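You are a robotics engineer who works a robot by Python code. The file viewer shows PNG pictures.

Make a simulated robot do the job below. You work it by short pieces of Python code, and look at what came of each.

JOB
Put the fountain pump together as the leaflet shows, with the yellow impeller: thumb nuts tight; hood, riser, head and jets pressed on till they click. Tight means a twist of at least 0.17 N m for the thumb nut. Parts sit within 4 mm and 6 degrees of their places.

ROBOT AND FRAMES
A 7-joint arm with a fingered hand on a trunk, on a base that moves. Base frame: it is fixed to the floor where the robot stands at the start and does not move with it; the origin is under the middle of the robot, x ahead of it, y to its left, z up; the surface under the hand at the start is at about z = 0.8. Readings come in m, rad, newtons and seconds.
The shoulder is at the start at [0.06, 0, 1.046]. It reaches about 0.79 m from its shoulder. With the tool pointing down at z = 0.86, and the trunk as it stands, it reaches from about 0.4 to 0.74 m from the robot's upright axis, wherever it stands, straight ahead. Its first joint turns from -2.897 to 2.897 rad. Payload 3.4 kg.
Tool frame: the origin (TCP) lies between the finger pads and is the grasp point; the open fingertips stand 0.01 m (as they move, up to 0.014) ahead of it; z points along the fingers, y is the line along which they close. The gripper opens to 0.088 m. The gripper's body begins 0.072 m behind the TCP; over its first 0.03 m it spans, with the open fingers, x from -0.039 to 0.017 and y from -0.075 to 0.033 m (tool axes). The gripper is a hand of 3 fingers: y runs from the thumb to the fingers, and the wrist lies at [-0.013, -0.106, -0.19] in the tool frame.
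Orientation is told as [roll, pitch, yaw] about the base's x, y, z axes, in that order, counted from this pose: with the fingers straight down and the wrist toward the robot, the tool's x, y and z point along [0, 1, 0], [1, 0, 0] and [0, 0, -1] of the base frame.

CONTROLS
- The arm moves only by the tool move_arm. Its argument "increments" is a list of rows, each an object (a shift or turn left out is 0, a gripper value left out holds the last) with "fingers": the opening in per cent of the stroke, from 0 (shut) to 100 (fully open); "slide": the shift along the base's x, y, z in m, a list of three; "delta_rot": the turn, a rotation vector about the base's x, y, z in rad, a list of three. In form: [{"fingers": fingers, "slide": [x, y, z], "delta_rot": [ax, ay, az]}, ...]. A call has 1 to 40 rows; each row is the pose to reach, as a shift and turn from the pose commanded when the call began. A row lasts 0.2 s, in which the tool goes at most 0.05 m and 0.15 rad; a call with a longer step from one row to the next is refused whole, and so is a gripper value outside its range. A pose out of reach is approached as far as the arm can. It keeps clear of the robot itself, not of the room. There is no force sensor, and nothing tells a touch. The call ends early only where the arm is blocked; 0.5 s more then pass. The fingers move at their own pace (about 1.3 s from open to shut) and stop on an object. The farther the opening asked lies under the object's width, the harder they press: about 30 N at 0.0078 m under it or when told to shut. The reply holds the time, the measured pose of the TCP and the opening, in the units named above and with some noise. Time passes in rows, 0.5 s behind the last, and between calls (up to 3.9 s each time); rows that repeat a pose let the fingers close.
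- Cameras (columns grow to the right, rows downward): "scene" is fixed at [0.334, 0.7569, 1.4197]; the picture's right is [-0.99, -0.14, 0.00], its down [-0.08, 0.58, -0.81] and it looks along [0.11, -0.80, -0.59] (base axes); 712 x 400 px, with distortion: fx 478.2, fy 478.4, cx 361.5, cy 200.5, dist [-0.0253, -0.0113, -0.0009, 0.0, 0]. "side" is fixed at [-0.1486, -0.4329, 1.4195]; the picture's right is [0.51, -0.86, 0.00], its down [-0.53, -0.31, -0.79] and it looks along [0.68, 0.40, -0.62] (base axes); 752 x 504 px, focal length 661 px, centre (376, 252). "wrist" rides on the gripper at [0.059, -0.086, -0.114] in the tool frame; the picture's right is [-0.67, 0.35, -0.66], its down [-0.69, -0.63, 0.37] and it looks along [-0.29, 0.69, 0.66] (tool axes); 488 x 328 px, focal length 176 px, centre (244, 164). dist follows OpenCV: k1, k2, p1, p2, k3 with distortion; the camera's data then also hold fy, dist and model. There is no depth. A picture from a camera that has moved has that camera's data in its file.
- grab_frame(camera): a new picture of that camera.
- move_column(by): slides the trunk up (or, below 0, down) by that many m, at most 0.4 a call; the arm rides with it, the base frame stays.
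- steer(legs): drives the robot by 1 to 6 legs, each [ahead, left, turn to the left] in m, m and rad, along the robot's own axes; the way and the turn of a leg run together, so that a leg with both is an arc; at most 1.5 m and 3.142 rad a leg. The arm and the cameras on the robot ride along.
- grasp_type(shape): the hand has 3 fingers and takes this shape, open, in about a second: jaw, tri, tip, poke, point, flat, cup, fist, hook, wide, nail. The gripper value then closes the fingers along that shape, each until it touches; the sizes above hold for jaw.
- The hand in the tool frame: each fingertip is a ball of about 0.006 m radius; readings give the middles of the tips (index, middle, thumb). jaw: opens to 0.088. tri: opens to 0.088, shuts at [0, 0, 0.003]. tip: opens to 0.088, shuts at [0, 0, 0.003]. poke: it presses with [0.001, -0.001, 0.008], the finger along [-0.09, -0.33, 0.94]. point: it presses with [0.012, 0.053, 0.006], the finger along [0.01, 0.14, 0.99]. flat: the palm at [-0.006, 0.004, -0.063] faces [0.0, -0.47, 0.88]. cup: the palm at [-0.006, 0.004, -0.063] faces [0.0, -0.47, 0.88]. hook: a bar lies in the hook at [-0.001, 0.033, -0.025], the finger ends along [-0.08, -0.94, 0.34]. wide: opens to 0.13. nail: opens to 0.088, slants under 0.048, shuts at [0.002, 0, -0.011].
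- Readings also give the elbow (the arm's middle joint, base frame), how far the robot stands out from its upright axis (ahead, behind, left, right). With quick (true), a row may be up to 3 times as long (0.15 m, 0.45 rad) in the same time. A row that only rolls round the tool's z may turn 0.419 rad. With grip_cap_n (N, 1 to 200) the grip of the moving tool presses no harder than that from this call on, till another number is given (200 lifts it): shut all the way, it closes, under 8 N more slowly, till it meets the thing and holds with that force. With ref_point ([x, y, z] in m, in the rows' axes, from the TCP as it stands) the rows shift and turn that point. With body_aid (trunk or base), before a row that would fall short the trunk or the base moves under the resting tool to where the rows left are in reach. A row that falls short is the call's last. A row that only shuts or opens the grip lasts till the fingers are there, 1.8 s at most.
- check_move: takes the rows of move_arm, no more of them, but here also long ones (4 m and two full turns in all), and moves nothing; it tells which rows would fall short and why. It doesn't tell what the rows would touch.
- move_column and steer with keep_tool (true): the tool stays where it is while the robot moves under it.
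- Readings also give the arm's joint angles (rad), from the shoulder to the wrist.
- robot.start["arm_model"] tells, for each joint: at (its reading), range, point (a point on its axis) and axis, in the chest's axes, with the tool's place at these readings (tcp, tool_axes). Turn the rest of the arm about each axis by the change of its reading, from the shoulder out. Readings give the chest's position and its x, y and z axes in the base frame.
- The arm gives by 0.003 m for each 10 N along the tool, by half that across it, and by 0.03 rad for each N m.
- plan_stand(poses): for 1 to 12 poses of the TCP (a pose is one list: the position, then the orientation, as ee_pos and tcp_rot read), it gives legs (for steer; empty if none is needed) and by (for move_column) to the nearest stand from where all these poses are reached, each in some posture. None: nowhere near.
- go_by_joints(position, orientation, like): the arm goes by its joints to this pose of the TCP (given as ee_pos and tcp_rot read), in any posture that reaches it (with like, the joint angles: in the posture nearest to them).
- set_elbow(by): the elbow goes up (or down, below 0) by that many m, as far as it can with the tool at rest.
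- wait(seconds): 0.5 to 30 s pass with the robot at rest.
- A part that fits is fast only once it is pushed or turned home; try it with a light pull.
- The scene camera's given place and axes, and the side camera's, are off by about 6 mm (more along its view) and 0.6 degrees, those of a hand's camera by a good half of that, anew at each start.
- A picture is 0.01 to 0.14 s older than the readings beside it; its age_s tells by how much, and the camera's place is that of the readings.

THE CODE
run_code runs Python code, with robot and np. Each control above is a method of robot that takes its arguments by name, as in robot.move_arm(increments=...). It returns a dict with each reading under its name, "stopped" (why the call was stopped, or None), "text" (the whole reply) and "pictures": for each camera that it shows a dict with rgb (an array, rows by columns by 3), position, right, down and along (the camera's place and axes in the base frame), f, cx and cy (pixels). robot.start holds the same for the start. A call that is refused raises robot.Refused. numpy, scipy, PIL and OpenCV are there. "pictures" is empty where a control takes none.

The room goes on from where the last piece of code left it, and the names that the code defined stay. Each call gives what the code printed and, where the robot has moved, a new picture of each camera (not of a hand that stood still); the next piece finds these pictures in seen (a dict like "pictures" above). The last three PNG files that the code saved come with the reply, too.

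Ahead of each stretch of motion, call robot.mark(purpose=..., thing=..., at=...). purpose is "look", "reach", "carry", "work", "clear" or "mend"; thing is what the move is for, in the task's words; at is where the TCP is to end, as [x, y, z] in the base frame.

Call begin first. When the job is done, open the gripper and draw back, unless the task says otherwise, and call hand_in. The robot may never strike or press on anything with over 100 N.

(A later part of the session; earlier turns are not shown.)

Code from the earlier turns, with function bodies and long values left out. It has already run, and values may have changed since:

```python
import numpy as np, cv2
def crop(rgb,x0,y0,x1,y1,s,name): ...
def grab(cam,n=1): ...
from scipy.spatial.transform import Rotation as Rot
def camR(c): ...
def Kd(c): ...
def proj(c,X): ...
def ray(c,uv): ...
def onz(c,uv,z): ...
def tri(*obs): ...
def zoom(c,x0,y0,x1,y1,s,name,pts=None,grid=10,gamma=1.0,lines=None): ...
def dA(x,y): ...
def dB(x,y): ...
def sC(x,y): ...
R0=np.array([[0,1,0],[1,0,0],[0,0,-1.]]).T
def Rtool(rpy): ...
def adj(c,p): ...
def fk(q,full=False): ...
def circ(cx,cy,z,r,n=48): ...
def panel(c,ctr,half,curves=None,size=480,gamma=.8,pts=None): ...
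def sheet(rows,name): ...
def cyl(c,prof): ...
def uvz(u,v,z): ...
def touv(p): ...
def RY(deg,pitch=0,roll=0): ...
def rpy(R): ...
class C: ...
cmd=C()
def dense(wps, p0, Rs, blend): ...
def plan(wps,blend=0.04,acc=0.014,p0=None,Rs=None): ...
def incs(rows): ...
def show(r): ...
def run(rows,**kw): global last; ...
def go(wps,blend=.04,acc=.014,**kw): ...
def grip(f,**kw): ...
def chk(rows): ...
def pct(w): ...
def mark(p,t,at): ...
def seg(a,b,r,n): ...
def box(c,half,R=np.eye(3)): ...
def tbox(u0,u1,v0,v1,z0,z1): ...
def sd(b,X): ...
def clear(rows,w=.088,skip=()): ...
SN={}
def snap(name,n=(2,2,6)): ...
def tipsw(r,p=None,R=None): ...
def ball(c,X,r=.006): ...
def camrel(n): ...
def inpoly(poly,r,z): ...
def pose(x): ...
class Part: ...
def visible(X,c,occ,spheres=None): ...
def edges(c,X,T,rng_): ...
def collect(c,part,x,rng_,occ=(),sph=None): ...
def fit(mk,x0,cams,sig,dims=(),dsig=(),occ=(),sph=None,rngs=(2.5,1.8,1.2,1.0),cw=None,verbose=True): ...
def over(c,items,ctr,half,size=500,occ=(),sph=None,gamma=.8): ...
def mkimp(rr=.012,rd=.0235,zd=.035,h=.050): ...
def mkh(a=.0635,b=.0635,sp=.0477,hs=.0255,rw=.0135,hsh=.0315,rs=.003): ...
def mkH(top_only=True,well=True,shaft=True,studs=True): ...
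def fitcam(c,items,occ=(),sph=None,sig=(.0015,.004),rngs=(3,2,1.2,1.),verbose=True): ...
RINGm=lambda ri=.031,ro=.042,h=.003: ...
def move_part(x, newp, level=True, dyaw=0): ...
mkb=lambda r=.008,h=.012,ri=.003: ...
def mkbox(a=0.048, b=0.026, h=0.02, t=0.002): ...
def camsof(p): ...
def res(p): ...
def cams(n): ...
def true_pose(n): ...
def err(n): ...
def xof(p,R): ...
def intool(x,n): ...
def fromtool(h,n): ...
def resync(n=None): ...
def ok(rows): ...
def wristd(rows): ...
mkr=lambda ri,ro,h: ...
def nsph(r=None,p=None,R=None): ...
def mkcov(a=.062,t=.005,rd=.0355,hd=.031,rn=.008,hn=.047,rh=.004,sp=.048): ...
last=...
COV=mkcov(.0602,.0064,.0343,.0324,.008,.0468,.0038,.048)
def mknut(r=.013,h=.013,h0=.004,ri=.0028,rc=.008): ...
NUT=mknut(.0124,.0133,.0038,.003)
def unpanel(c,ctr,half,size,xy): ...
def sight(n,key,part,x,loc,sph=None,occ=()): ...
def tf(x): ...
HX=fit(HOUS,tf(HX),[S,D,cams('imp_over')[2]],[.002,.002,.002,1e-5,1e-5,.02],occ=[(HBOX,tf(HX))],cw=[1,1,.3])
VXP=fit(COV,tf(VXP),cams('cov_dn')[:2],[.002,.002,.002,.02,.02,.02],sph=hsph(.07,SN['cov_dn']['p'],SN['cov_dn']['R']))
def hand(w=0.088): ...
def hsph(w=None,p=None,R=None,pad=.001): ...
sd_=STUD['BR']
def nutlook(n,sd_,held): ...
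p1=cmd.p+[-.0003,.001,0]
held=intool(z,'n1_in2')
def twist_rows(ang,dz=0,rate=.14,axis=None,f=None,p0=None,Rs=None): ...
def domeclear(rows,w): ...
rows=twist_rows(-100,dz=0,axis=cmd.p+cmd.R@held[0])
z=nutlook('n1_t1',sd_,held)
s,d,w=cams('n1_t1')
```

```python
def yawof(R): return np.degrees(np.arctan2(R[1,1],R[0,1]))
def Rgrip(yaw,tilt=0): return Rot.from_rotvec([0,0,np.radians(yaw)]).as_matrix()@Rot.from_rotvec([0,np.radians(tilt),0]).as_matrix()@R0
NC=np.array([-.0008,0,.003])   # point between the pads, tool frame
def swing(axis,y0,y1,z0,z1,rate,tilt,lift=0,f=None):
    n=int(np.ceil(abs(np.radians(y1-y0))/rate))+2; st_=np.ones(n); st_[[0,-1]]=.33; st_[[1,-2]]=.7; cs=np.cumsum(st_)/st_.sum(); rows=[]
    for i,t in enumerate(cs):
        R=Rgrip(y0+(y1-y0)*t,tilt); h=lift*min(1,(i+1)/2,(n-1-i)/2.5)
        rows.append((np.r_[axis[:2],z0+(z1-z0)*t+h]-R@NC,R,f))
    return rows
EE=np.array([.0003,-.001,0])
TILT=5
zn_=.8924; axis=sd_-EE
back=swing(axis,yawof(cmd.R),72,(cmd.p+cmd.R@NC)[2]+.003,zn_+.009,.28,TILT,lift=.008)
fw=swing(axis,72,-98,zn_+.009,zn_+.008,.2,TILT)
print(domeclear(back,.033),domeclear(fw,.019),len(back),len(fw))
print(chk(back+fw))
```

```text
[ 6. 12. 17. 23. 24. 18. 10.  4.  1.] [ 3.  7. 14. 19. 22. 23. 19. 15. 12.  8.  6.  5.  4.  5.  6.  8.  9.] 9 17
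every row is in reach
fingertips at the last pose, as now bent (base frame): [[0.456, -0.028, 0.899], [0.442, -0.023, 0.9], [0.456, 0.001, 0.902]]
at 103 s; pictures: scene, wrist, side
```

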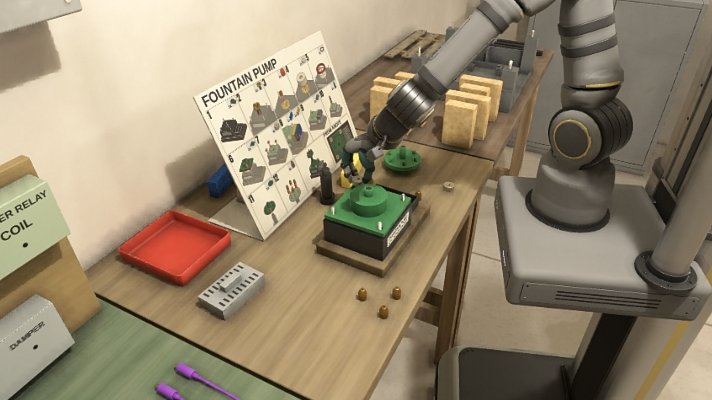

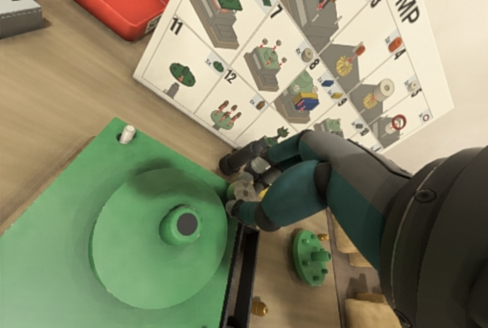

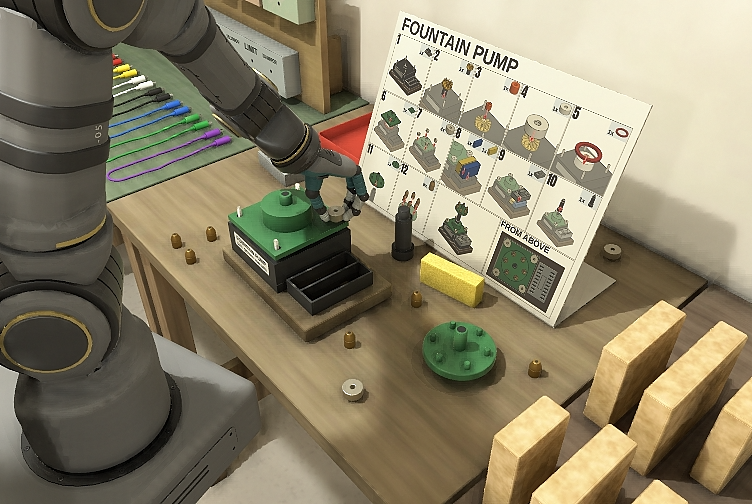

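```python
back=swing(axis,yawof(cmd.R),67,(cmd.p+cmd.R@NC)[2]+.003,zn_+.0085,.28,TILT,lift=.008)
fw=swing(axis,67,-98,zn_+.0085,zn_+.0075,.2,TILT)
grip(pct(.033)); run(back,quick=True)
s,d,w=snap('n1_r1');print(err('n1_r1'))
z0_=fit(NUT,np.r_[sd_[:2],zn_,0,0,0],[s,d,w],[.001,.001,.002,.02,.02],sph=hsph(.033),occ=[(COV,VXP)]);print(intool(z0_,'n1_r1')[0])
a=panel(w,sd_,.03,None,480)
grip(0,grip_cap_n=20)
s,d,w=snap('n1_g1');b=panel(w,sd_,.03,None,480);held=intool(z0_,'n1_g1')
if ok(fw):
    run(fw,quick=True)
    z=nutlook('n1_t2',sd_,held)
    sheet([[a,b,panel(cams('n1_t2')[2],sd_,.03,None,480)]],'b.png')
```

```text
t 103.9 ee [0.4505, -0.0145, 0.8998] err mm [-0.8 -0.9 -0.6] rot err [-0.003  0.002  0.006] w 0.0342 stopped None
   q [-2.361, -0.211, -2.208, 2.286, -1.3, 0.595, 1.787] elbow [0.1337, -0.0336, 1.2957] chest z 1.0449 tips [[0.0054, 0.0219, 0.0027], [-0.0086, 0.0219, 0.0022], [-0.0009, -0.0229, 0.002]]
t 106.2 ee [0.4506, -0.0142, 0.9036] err mm [-0.8 -2.3 -0.3] rot err [-0.004 -0.007  0.008] w 0.0342 stopped None
   q [-1.787, -1.211, -1.599, 1.923, -0.857, 0.991, -0.782] elbow [0.1479, -0.2328, 1.136] chest z 1.0451 tips [[0.0054, 0.0219, 0.0027], [-0.0086, 0.0219, 0.0022], [-0.0009, -0.0229, 0.002]]
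[-0.0002 -0.0016  0.0001]
fit [ 0.4528 -0.0131  0.8932] tilt [-0.1 -0.4  0. ] dims [] sd mm [0.3  0.25 0.34] [0.9 0.8 0. ] n [29, 10, 62]
[-0.0012  0.0019  0.0107]
t 107.9 ee [0.4502, -0.0133, 0.9032] err mm [-1.2 -1.4 -0.7] rot err [-0.004 -0.007  0.008] w 0.0163 stopped None
   q [-1.785, -1.21, -1.599, 1.927, -0.857, 0.99, -0.78] elbow [0.1479, -0.2328, 1.136] chest z 1.0452 tips [[0.0042, 0.0127, 0.0032], [-0.0083, 0.0139, 0.0029], [0.0014, -0.015, 0.0018]]
t 111.8 ee [0.4541, -0.0154, 0.9031] err mm [ 1.3 -2.5  0.2] rot err [-0.007  0.001  0.008] w 0.0169 stopped None
   q [-2.517, -0.67, -2.124, 1.829, -1.051, 1.461, 2.494] elbow [0.2218, -0.0795, 1.2373] chest z 1.0458 tips [[0.0061, 0.0134, 0.004], [-0.0083, 0.0139, 0.0029], [0.0013, -0.014, 0.0024]]
err [ 0.1 -0.7 -0.2]
cam [-1.1 -0.7  0.3 -1.   1.1 -0.5] n 336 med px 0.31
fit [ 0.4524 -0.0133  0.8919] tilt [  -1.    -0.5 -165.3] dims [] sd mm [0.27 0.28 0.17] [1.3 1.  0. ] n [13, 47, 62]
nut-stud mm [ 0.   0.2 -8.5] pred [-1.5 -1.1 -8.4] in tool [-0.0005  0.0007  0.0108]
at 112 s; pictures: scene, wrist, side, a.png, b.png
```

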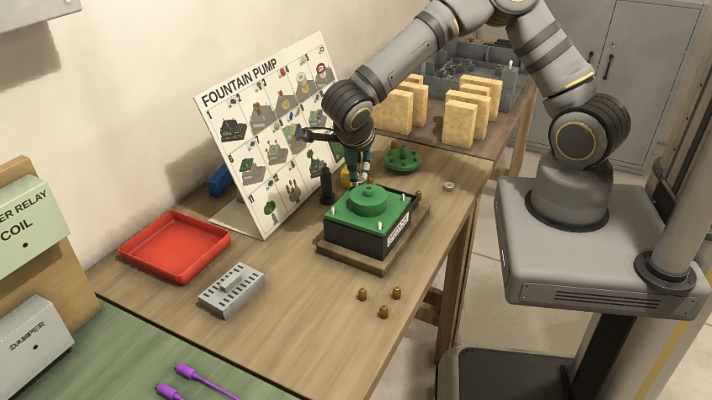

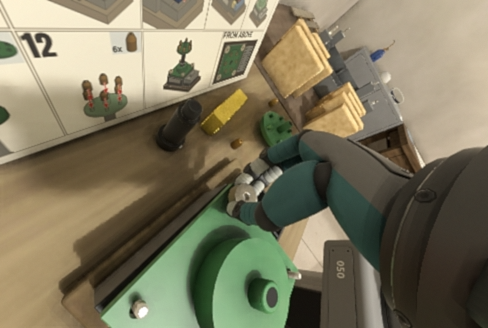

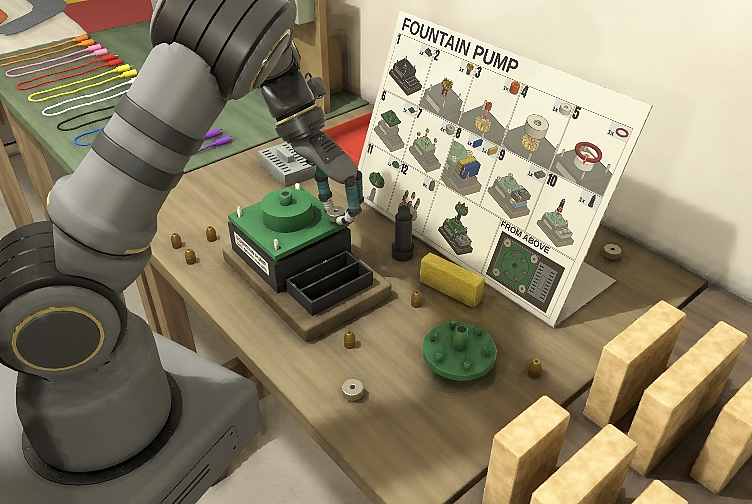

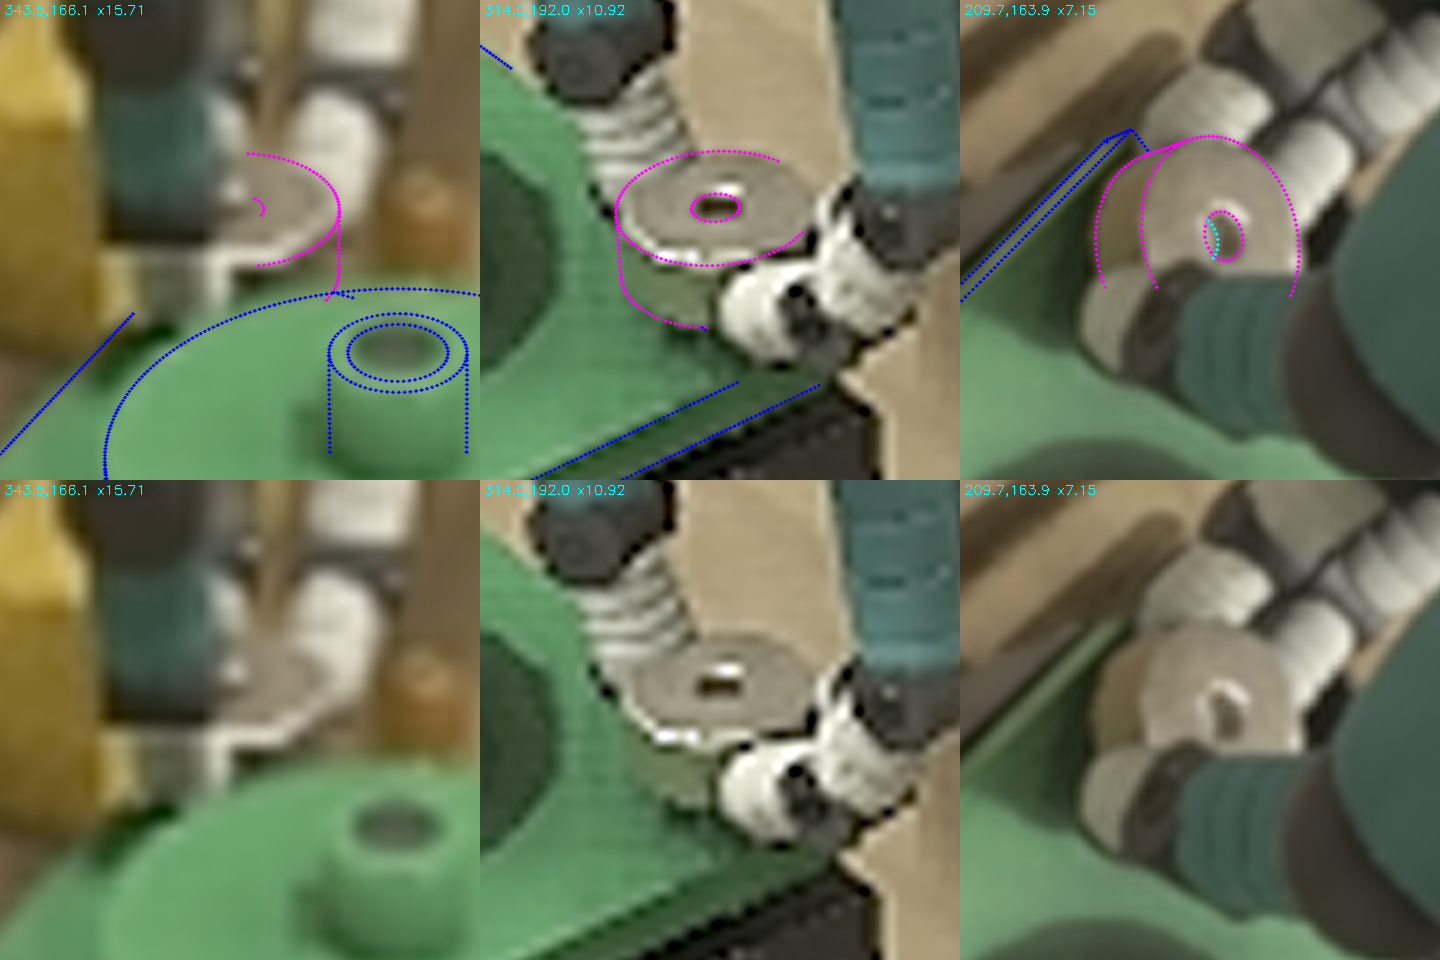

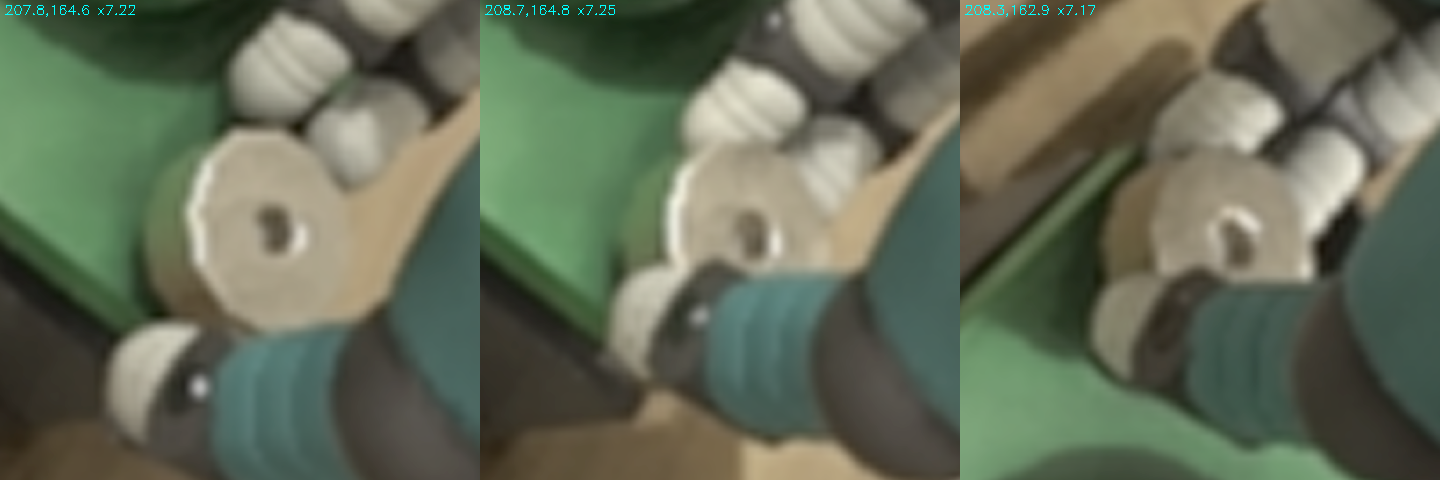

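```python
FO,FC=pct(.033),pct(.011)
def cycle_rows(axis,y0,y1,zn,tilt=TILT,adv=.0005,lift=.011):
    yc=yawof(cmd.R); yc+=360*round((y1-yc)/360); zc_=(cmd.p+cmd.R@NC)[2]; zg=zn+.0085
    rows=[(cmd.p+[0,0,.0003],cmd.R,FO),(cmd.p+[0,0,.0015],cmd.R,FO),(cmd.p+[0,0,.005],cmd.R,FO)]
    back=swing(axis,yc,y0,zc_+.005,zg+.001,.33,tilt,lift=lift-.003,f=FO)
    pe,Re,_=back[-1]
    rows+=back+[(pe-[0,0,.0007],Re,FC),(pe-[0,0,.001],Re,FC)]
    rows+=swing(axis,y0,y1,zg,zg-adv,.23,tilt,f=FC)
    return rows
def nutz(n,sd_,zn,show_=False):
    s,d,w=snap(n,(2,2,4));sph=hsph(.022)
    x0=np.r_[sd_[:2],zn,0,0,0]
    w2=fitcam(w,[(COV,VXP)],[(NUT,x0)],sph,sig=(.0007,.002),verbose=False)
    z=fit(NUT,x0,[s,d,w2],[.0004,.0004,.002,.005,.005],sph=sph,occ=[(COV,VXP)],verbose=False,rngs=(2,1.2,1))
    R_=true_pose(n)[1]; ez=Rot.from_matrix(R_@cmd.R.T).as_rotvec()[2]; ez2=Rot.from_matrix(Rtool(last['tcp_rot'])@cmd.R.T).as_rotvec()[2]
    print(n,'nut z',round(z[2],4),'twist err mrad',round(ez*1e3,1),round(ez2*1e3,1),'err',(err(n)*1e3).round(1),'in tool',intool(z,n)[0])
    return z,(s,d,w2)
zn_=.8919; ims=[]
for i in range(2):
    rows=cycle_rows(axis,68,-112,zn_); print(len(rows),domeclear(rows[:16],.033),domeclear(rows[16:],.018).min())
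    if not ok(rows): break
    run(rows,quick=True,grip_cap_n=15)
    z,cs=nutz(f'n1_c{i}',sd_,zn_-.0005); zn_=z[2]; ims.append([panel(c,sd_,.03,None,400) for c in cs])
sheet(ims,'a.png')
```

```text
32 [ 6.  6.  7.  7.  5.  4.  6. 11. 17. 24. 22. 14.  7.  3.  3.  2.] 4.0
t 119.9 ee [0.4525, -0.0138, 0.904] err mm [-0.2 -0.8  1.1] rot err [0.001 0.002 0.01 ] w 0.0202 stopped None
   q [-2.56, -0.717, -2.162, 1.731, -0.96, 1.552, 2.651] elbow [0.233, -0.0783, 1.2289] chest z 1.0456 tips [[0.0048, 0.0149, 0.0033], [-0.0095, 0.0141, 0.0018], [0.0013, -0.0154, 0.0025]]
n1_c0 nut z 0.8914 twist err mrad 6.8 9.9 err [-0.7  0.3  0.5] in tool [0.0004 0.0013 0.0119]
33 [11. 11. 12. 11.  8.  5.  4.  7. 11. 17. 24. 21. 14.  6.  3.  2.] 3.0
would fall short: row 15, 16, 17, 18 (row 15: joint 3, 7 at its end (1 is at the shoulder); short by 0.002 m and 2.426 rad; another posture of the arm reaches the last pose; with body_aid the robot looks for a place from which the rows are in reach)
fingertips at the last pose, as now bent (base frame): [[0.451, -0.029, 0.898], [0.439, -0.023, 0.899], [0.459, 0.0, 0.901]]
at 120 s; pictures: scene, wrist, side, a.png
```

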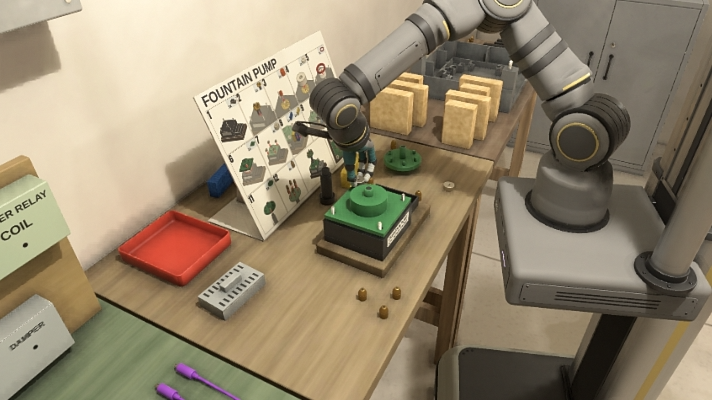

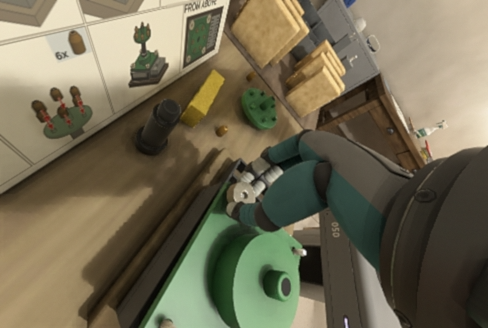

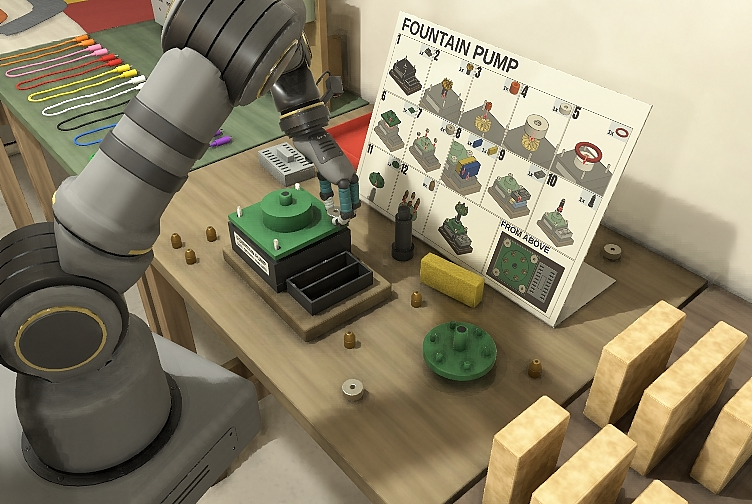

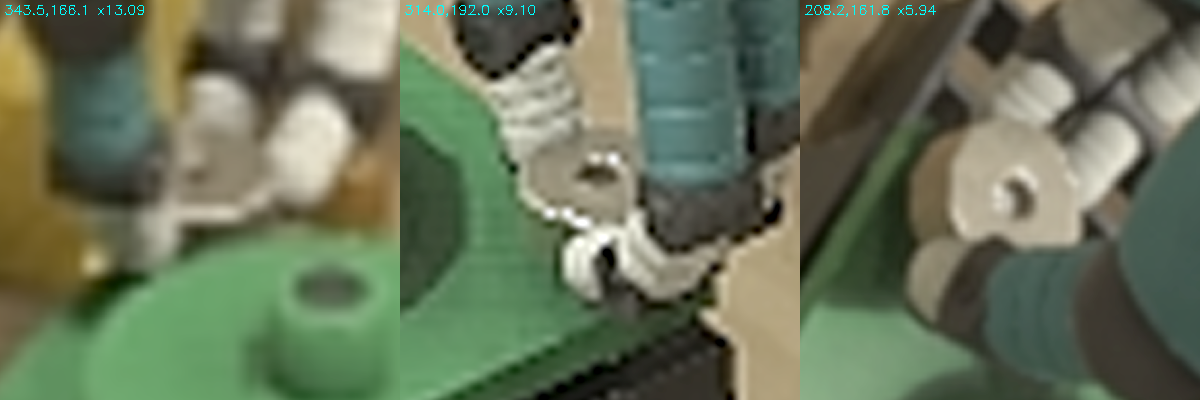

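```python
def incs(rows):
    out=[];prev=np.zeros(3)
    for p,R,f in rows:
        rv=Rot.from_matrix(R@cmd.R.T).as_rotvec(); a=np.linalg.norm(rv)
        if a>1.5:
            alt=rv*(a-2*np.pi)/a
            if np.linalg.norm(alt-prev)<np.linalg.norm(rv-prev): rv=alt
        prev=rv; e={'slide':[float(x) for x in p-cmd.p],'delta_rot':[float(x) for x in rv]}
        if f is not None: e['fingers']=float(f)
        out.append(e)
    return out
ims=[]
for i in range(1,4):
    rows=cycle_rows(axis,66,-112,zn_); print(len(rows),domeclear(rows[:16],.033).min(),domeclear(rows[16:],.018).min())
    if not ok(rows): break
    run(rows,quick=True,grip_cap_n=15)
    z,cs=nutz(f'n1_c{i}',sd_,zn_-.0005); ims.append([panel(c,sd_,.03,None,400) for c in cs])
    if z[2]>zn_-.0002: zn_=z[2];print('no advance');break
    zn_=z[2]
sheet(ims,'a.png')
```

```text
33 4.0 4.0
t 128.3 ee [0.4525, -0.0125, 0.901] err mm [-0.2  0.5 -1.4] rot err [0.005 0.003 0.009] w 0.0203 stopped None
   q [-2.559, -0.723, -2.159, 1.731, -0.962, 1.553, 2.651] elbow [0.2302, -0.0754, 1.2284] chest z 1.0454 tips [[0.0048, 0.0149, 0.0033], [-0.0095, 0.0141, 0.0018], [0.0013, -0.0154, 0.0025]]
n1_c1 nut z 0.8909 twist err mrad 9.1 9.2 err [-0.4  0.6  0.2] in tool [0.0004 0.0017 0.0116]
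33 3.0 4.0
t 136.8 ee [0.4528, -0.0125, 0.9007] err mm [ 0.1  0.5 -1.2] rot err [-0.002  0.002  0.006] w 0.019 stopped None
   q [-2.56, -0.728, -2.159, 1.731, -0.967, 1.555, 2.658] elbow [0.2332, -0.0796, 1.2282] chest z 1.0452 tips [[0.0048, 0.0149, 0.0033], [-0.0094, 0.0148, 0.0033], [0.0, -0.0143, 0.0016]]
n1_c2 nut z 0.8903 twist err mrad 6.6 5.9 err [-0.1  0.6  0.4] in tool [0.0001 0.0018 0.0119]
33 3.0 3.0
t 145.3 ee [0.4518, -0.0126, 0.9008] err mm [-0.9  0.4 -0.5] rot err [ 0.002 -0.002  0.01 ] w 0.0202 stopped None
   q [-2.529, -0.754, -2.114, 1.737, -0.998, 1.573, 2.676] elbow [0.2352, -0.0862, 1.2193] chest z 1.0449 tips [[0.0048, 0.0149, 0.0033], [-0.009, 0.0138, 0.0022], [0.0, -0.0143, 0.0016]]
n1_c3 nut z 0.8898 twist err mrad 7.6 9.7 err [-0.6  0.   0.1] in tool [0.0002 0.0011 0.0115]
at 145 s; pictures: scene, wrist, side, a.png
```

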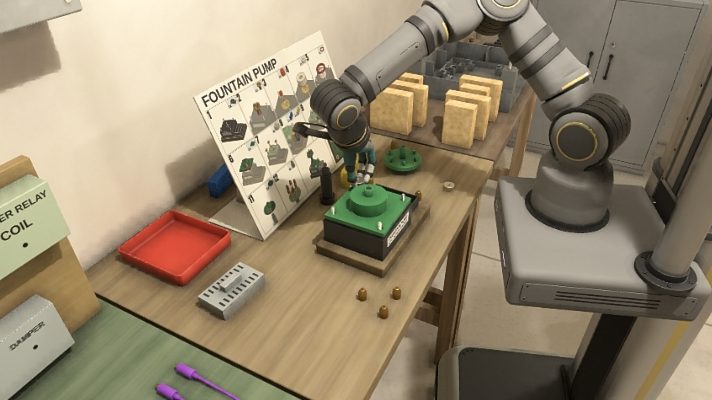

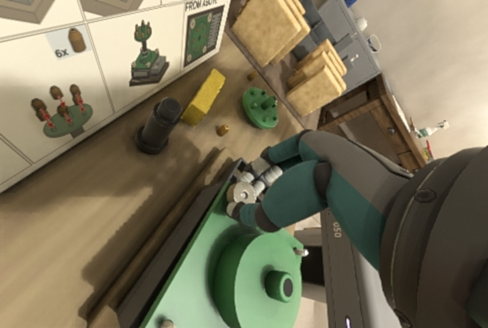

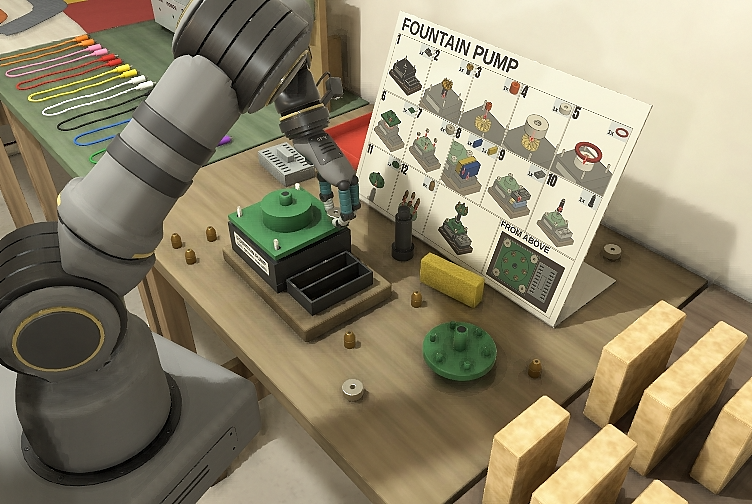

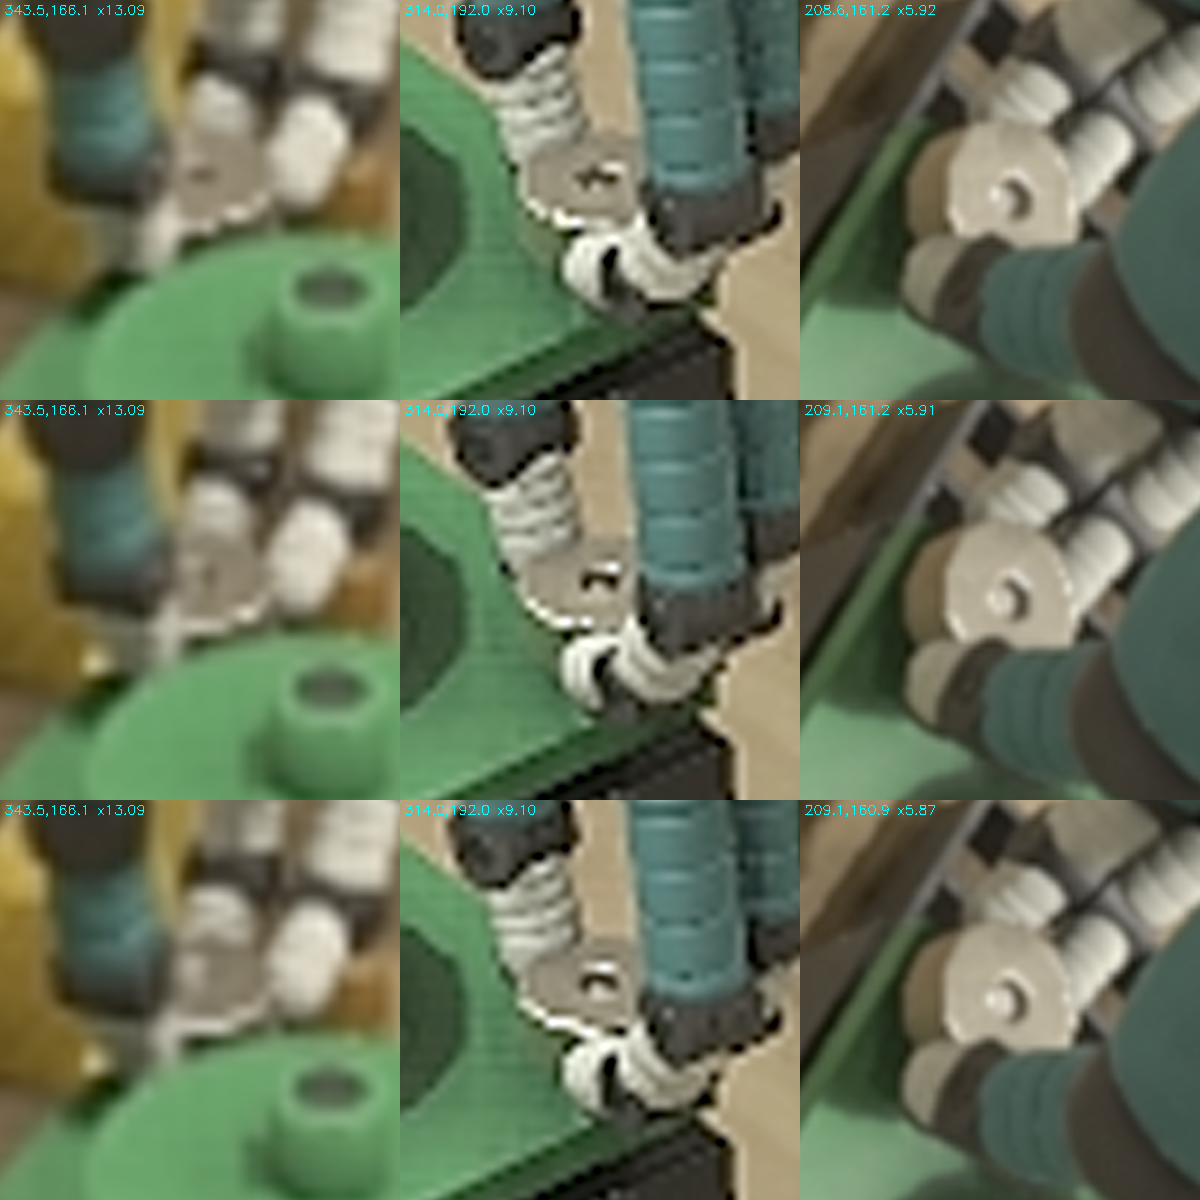

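```python
ims=[]
for i in range(4,8):
    rows=cycle_rows(axis,66,-112,zn_); print(len(rows),domeclear(rows[:16],.033).min(),domeclear(rows[16:],.018).min())
    if not ok(rows): break
    run(rows,quick=True,grip_cap_n=15)
    z,cs=nutz(f'n1_c{i}',sd_,zn_-.00025); ims.append([panel(c,sd_,.022,None,360) for c in cs])
    tw=Rot.from_matrix(true_pose(f'n1_c{i}')[1]@cmd.R.T).as_rotvec()[2]
    if z[2]>zn_-.0002 or tw>.013: zn_=z[2];print('no advance');break
    zn_=z[2]
sheet(ims,'a.png')
```

```text
33 3.0 3.0
t 154.0 ee [0.452, -0.0148, 0.9007] err mm [-0.7 -1.8 -0.1] rot err [-0.002 -0.     0.003] w 0.0175 stopped None
   q [-2.562, -0.73, -2.161, 1.735, -0.97, 1.553, 2.667] elbow [0.2337, -0.0785, 1.2294] chest z 1.0456 tips [[0.0044, 0.0144, 0.0034], [-0.01, 0.0131, 0.0029], [-0.0002, -0.0159, 0.0017]]
n1_c4 nut z 0.8893 twist err mrad 3.4 2.7 err [-1.5 -0.7  0.5] in tool [0.0007 0.0002 0.0119]
33 3.0 3.0
t 162.5 ee [0.4549, -0.0144, 0.8988] err mm [ 2.2 -1.4 -1.5] rot err [-0.003  0.003  0.001] w 0.019 stopped None
   q [-2.536, -0.768, -2.115, 1.724, -1.005, 1.583, 2.683] elbow [0.2363, -0.0855, 1.2194] chest z 1.0455 tips [[0.0056, 0.0139, 0.0021], [-0.0091, 0.0148, 0.002], [0.001, -0.0145, 0.0028]]
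n1_c5 nut z 0.889 twist err mrad 1.7 0.9 err [ 2.2 -0.4 -0.9] in tool [-0.0024  0.0017  0.0103]
33 3.0 3.0
t 170.9 ee [0.4536, -0.0136, 0.8991] err mm [ 0.9 -0.6 -0.9] rot err [0.003 0.005 0.001] w 0.0186 stopped None
   q [-2.531, -0.773, -2.11, 1.723, -1.004, 1.588, 2.681] elbow [0.2336, -0.0815, 1.2186] chest z 1.0451 tips [[0.006, 0.0143, 0.0029], [-0.0107, 0.0138, 0.0021], [0.0018, -0.014, 0.0021]]
n1_c6 nut z 0.8886 twist err mrad 0.5 1.3 err [ 0.  -1.1 -0.7] in tool [-0.0007  0.0002  0.0106]
33 3.0 2.0
t 179.2 ee [0.4537, -0.0134, 0.8992] err mm [ 1.  -0.4 -0.4] rot err [0.    0.004 0.007] w 0.02 stopped None
   q [-2.532, -0.768, -2.11, 1.728, -1.004, 1.583, 2.681] elbow [0.2358, -0.0876, 1.2205] chest z 1.0449 tips [[0.0049, 0.0144, 0.0037], [-0.0099, 0.0152, 0.0029], [0.001, -0.0141, 0.0019]]
n1_c7 nut z 0.8881 twist err mrad 2.3 7.1 err [1.8 0.  0. ] in tool [-0.0017  0.0023  0.0114]
at 179 s; pictures: scene, wrist, side, a.png
```

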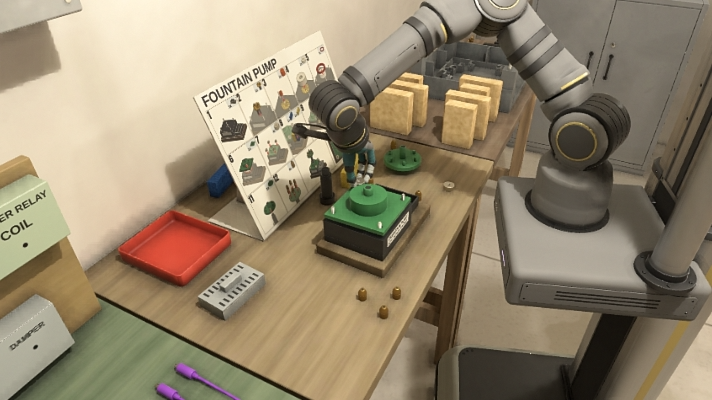

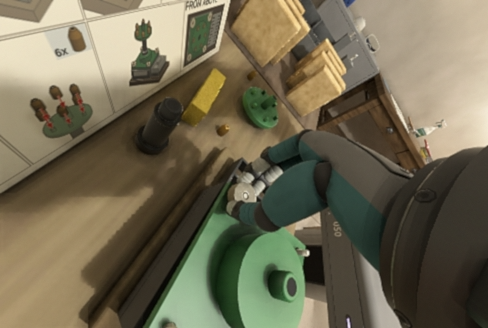

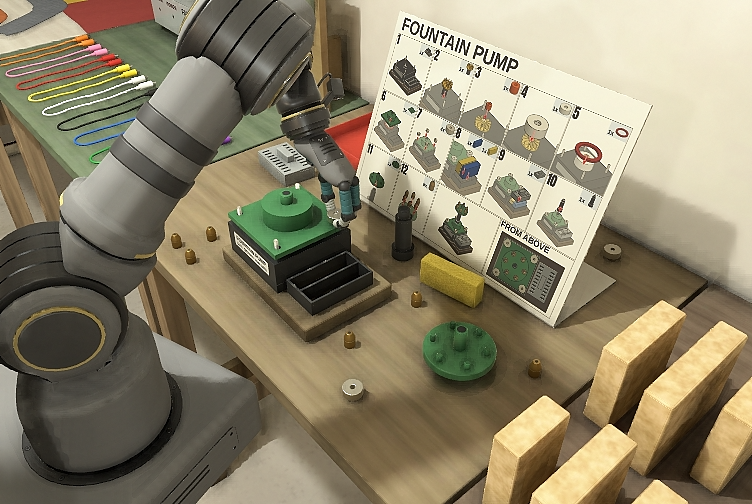

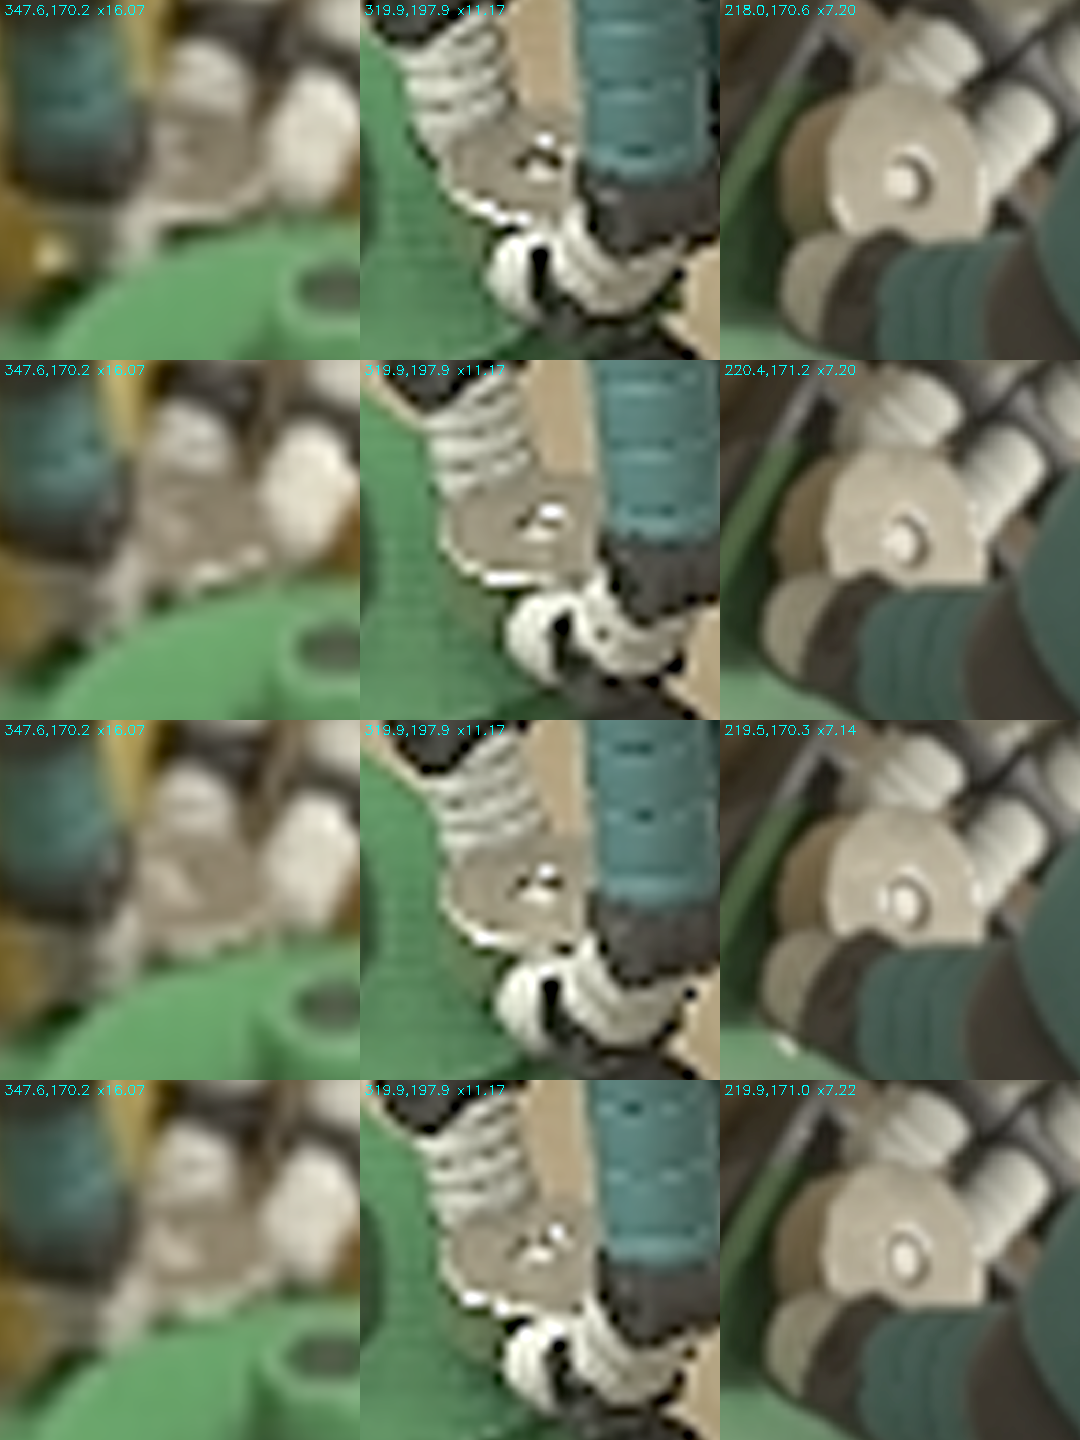

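```python
def phase(c,z,sph,r=.0124,hs=(.0133,.0038)):
    a=np.radians(np.arange(0,360,2.)); p=z[:3]; Cc=0;Wt=0; rows_=[]
    for h in hs:
        e=np.stack([np.cos(a),np.sin(a),0*a],1); X=p+e*r+[0,0,h]; T=np.stack([-np.sin(a),np.cos(a),0*a],1)
        okk=visible(X,c,[(NUT,z),(COV,VXP)],sph)
        if okk.sum()<10: continue
        uv,n,wt=edges(c,X[okk],T[okk],1.5); u0=proj(c,X[okk]); g=((proj(c,X[okk]+e[okk]*.001)-u0)*n).sum(1)
        dr=((uv-u0)*n).sum(1)/g; aa=a[okk]; wt=np.sqrt(wt)*np.abs(g)
        A=np.stack([np.cos(12*aa),np.sin(12*aa),np.ones_like(aa),np.cos(aa),np.sin(aa),np.cos(2*aa),np.sin(2*aa)],1); w_=wt.copy()
        for it in range(5):
            co=np.linalg.lstsq(A*w_[:,None],dr*w_,rcond=None)[0]; rs=dr-A@co; w_=wt/np.sqrt(1+(rs/.2)**2)
        k=(w_**2).sum(); Cc+=k*(co[0]+1j*co[1]); Wt+=k
    Cc/=max(Wt,1e-9); return round(np.degrees(np.angle(Cc))/12%30,1),round(abs(Cc),2)
def nutphase(n,sd_,zn,wd=.022):
    s,d,w=cams(n); sph=hsph(wd,SN[n]['p'],SN[n]['R'],pad=.002); x0=np.r_[sd_[:2],zn,0,0,0]
    zz=fit(NUT,x0,[w],[.002,.002,1e-5],sph=sph,verbose=False); zd=fit(NUT,x0,[d],[.001,.001,1e-5],sph=sph,verbose=False)
    return phase(w,zz,sph),phase(d,zd,sph)
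for n,zn in [('n1_in2',.8924),('n1_t1',.8924),('n1_r1',.8924),('n1_g1',.8924),('n1_t2',.8919)]+[(f'n1_c{i}',.8914-.0005*i) for i in range(8)]:
    print(n,round(yawof(SN[n]['R']),1),nutphase(n,sd_,zn,.033 if n=='n1_r1' else .022))
```

```text
n1_in2 65.0 ((np.float64(17.0), np.float64(0.14)), (np.float64(23.8), np.float64(0.19)))
n1_t1 -35.0 ((np.float64(8.8), np.float64(0.12)), (np.float64(11.9), np.float64(0.18)))
n1_r1 67.0 ((np.float64(5.5), np.float64(0.13)), (np.float64(3.2), np.float64(0.63)))
n1_g1 67.0 ((np.float64(3.3), np.float64(0.1)), (np.float64(23.2), np.float64(0.34)))
n1_t2 -98.0 ((np.float64(21.0), np.float64(0.12)), (np.float64(27.8), np.float64(0.12)))
n1_c0 -112.0 ((np.float64(23.9), np.float64(0.18)), (np.float64(21.4), np.float64(0.06)))
n1_c1 -112.0 ((np.float64(26.4), np.float64(0.2)), (np.float64(16.3), np.float64(0.04)))
n1_c2 -112.0 ((np.float64(26.9), np.float64(0.19)), (np.float64(27.5), np.float64(0.03)))
n1_c3 -112.0 ((np.float64(27.7), np.float64(0.2)), (np.float64(20.3), np.float64(0.15)))
n1_c4 -112.0 ((np.float64(27.2), np.float64(0.19)), (np.float64(27.6), np.float64(0.06)))
n1_c5 -112.0 ((np.float64(10.0), np.float64(0.09)), (np.float64(13.8), np.float64(0.07)))
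n1_c6 -112.0 ((np.float64(20.1), np.float64(0.04)), (np.float64(16.2), np.float64(0.04)))
n1_c7 -112.0 ((np.float64(19.6), np.float64(0.16)), (np.float64(15.8), np.float64(0.11)))
at 179 s; pictures: none, as the robot has not moved
```

```python
ims=[]
for i in range(8,10):
    rows=cycle_rows(axis,53,-112,zn_,adv=.0003); print(len(rows),domeclear(rows[:16],.033).min(),domeclear(rows[16:],.018).min())
    if not ok(rows): break
    run(rows,quick=True,grip_cap_n=20)
    z,cs=nutz(f'n1_c{i}',sd_,zn_-.0001); ims.append([panel(c,sd_,.022,None,400) for c in cs]); print(nutphase(f'n1_c{i}',sd_,z[2]))
    tw=Rot.from_matrix(true_pose(f'n1_c{i}')[1]@cmd.R.T).as_rotvec()[2]
    if z[2]>zn_-.00025 or tw>.013: zn_=z[2];print('no advance');break
    zn_=z[2]
sheet([[panel(c,sd_,.022,None,400) for c in cams('n1_c7')]]+ims,'a.png')
```

```text
31 3.0 4.0
t 187.3 ee [0.4536, -0.014, 0.8986] err mm [ 0.9 -1.  -0.7] rot err [0.002 0.003 0.   ] w 0.0158 stopped None
   q [-2.532, -0.766, -2.114, 1.73, -1.002, 1.58, 2.683] elbow [0.2361, -0.0857, 1.2195] chest z 1.0452 tips [[0.0049, 0.0144, 0.0037], [-0.0095, 0.014, 0.0028], [0.0006, -0.015, 0.002]]
n1_c8 nut z 0.8876 twist err mrad -0.6 0.1 err [ 1.  -0.8  0.2] in tool [-0.0014  0.0014  0.0119]
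((np.float64(28.2), np.float64(0.2)), (np.float64(20.6), np.float64(0.09)))
31 3.0 3.0
t 195.2 ee [0.4538, -0.0118, 0.8989] err mm [1.1 1.2 0.1] rot err [ 0.001 -0.     0.011] w 0.0187 stopped None
   q [-2.532, -0.766, -2.11, 1.737, -1.009, 1.578, 2.681] elbow [0.2361, -0.0857, 1.2195] chest z 1.0447 tips [[0.0053, 0.0154, 0.0032], [-0.0102, 0.0139, 0.0017], [0.001, -0.0134, 0.0015]]
n1_c9 nut z 0.8871 twist err mrad 11.3 10.8 err [-0.3  1.5 -0.5] in tool [0.0004 0.0025 0.0111]
((np.float64(13.9), np.float64(0.08)), (np.float64(13.5), np.float64(0.15)))
at 195 s; pictures: scene, wrist, side, a.png
```

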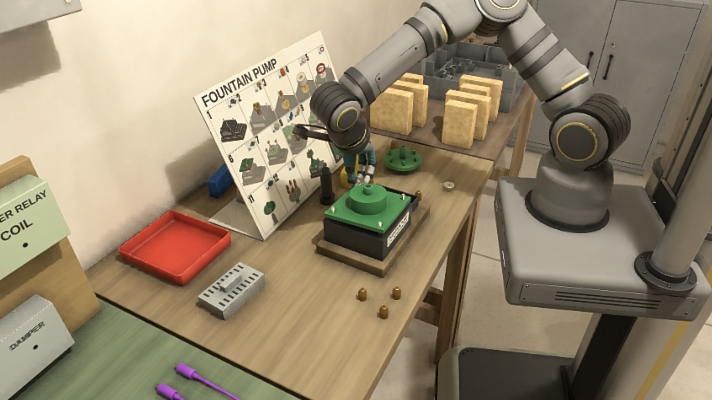

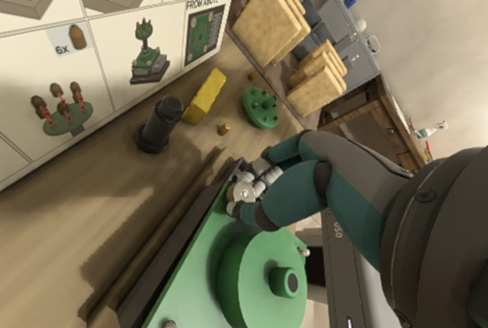

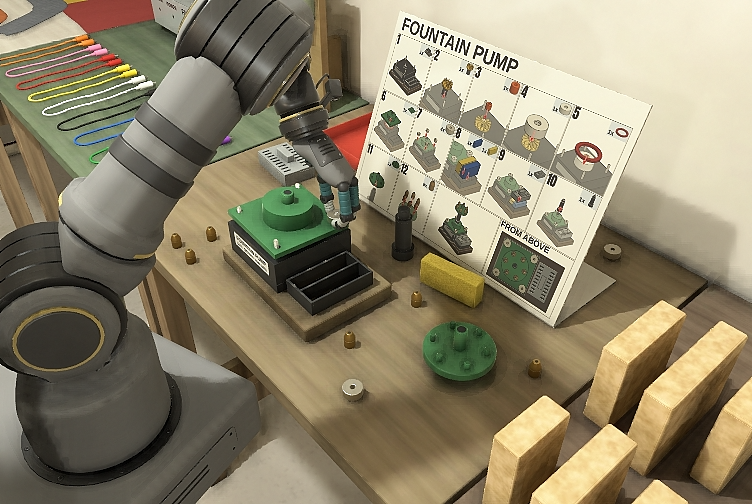

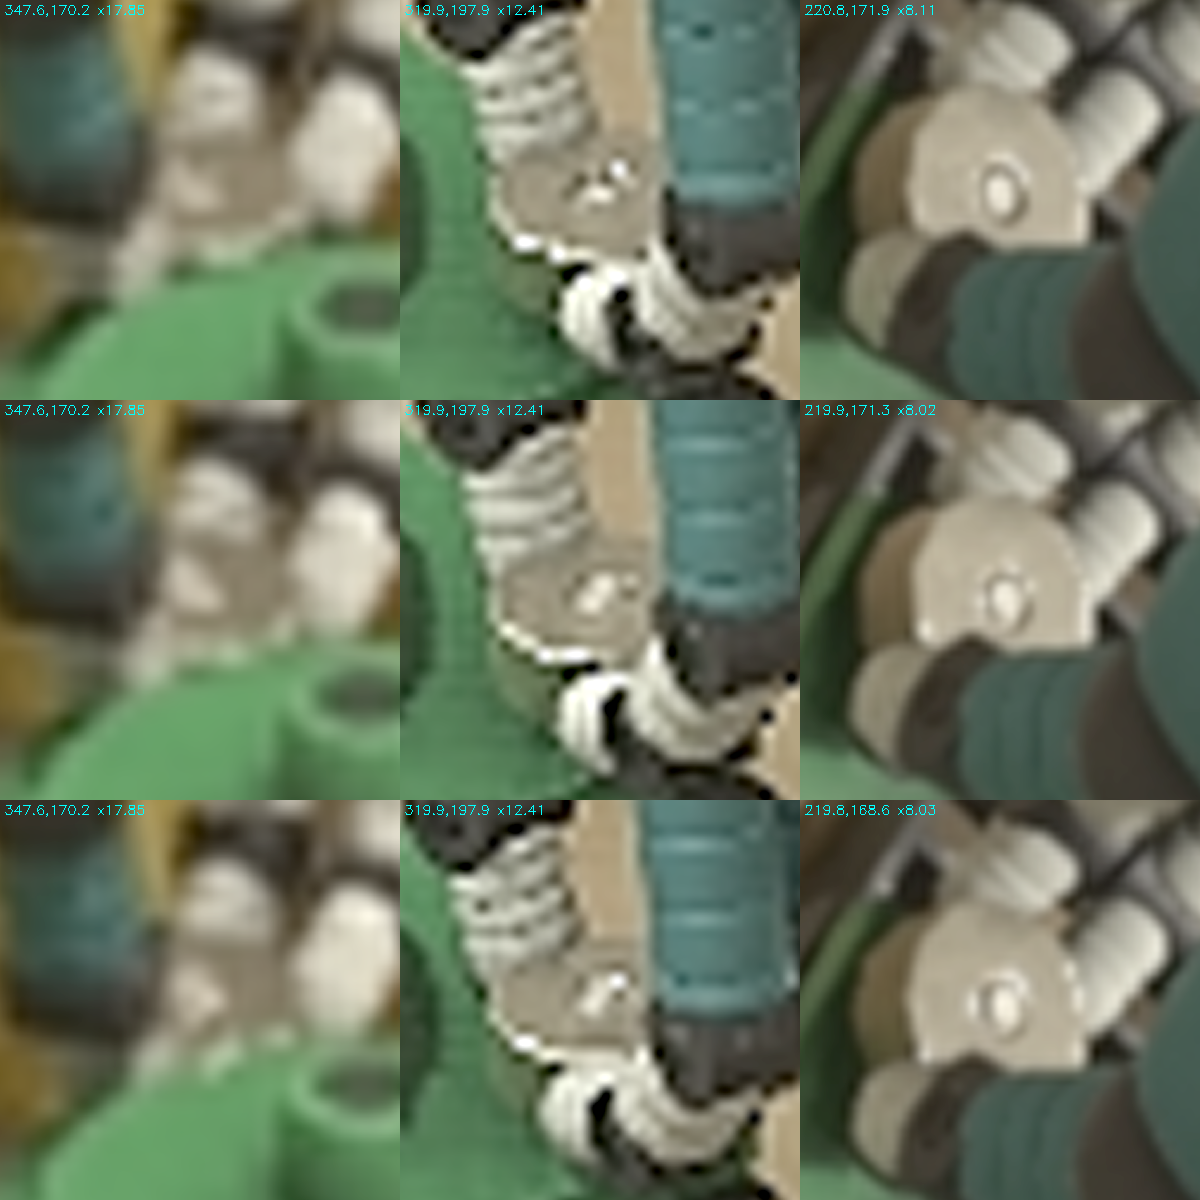

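```python
for n in ('n1_c5','n1_c7','n1_c8','n1_c9'):
    s,d,w=cams(n); sph=hsph(.022,SN[n]['p'],SN[n]['R'],pad=.003)
    zz=fit(COV,VXP,[s,d],[.002,.002,.003,.04,.04,.02],sph=sph,rngs=(3,2,1.2,1))
    p_,R_=pose(zz); print(n,{k:round((p_+R_@[i*.048,j*.048,.0064])[2],4) for k,(i,j) in dict(FL=(-1,1),FR=(-1,-1),BL=(1,1),BR=(1,-1)).items()})
sheet([[over(c,[(COV,zz)],[HX[0],HX[1],.885],.09,700,sph=sph) for c in (s,d)],[panel(c,[HX[0],HX[1],.885],.09,None,700) for c in (s,d)]],'a.png')
```

```text
fit [0.424  0.0481 0.8818] tilt [ -0.2   0.2 -19.3] dims [] sd mm [0.11 0.12 0.08] [0.1 0.1 0.1] n [378, 497]
n1_c5 {'FL': np.float64(0.8881), 'FR': np.float64(0.8885), 'BL': np.float64(0.8878), 'BR': np.float64(0.8883)}
fit [0.4244 0.0483 0.8827] tilt [  1.3   0.8 -19.5] dims [] sd mm [0.11 0.12 0.08] [0.1 0.1 0.1] n [380, 496]
n1_c7 {'FL': np.float64(0.8909), 'FR': np.float64(0.8894), 'BL': np.float64(0.8889), 'BR': np.float64(0.8874)}
fit [0.4244 0.0483 0.8835] tilt [  2.3   1.1 -19.6] dims [] sd mm [0.11 0.12 0.08] [0.1 0.1 0.1] n [383, 491]
n1_c8 {'FL': np.float64(0.893), 'FR': np.float64(0.8899), 'BL': np.float64(0.8899), 'BR': np.float64(0.8869)}
fit [0.4244 0.0484 0.8843] tilt [  3.6   1.5 -19.6] dims [] sd mm [0.11 0.12 0.09] [0.1 0.1 0.1] n [378, 491]
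n1_c9 {'FL': np.float64(0.8953), 'FR': np.float64(0.8905), 'BL': np.float64(0.8909), 'BR': np.float64(0.8861)}
at 195 s; pictures: a.png
```

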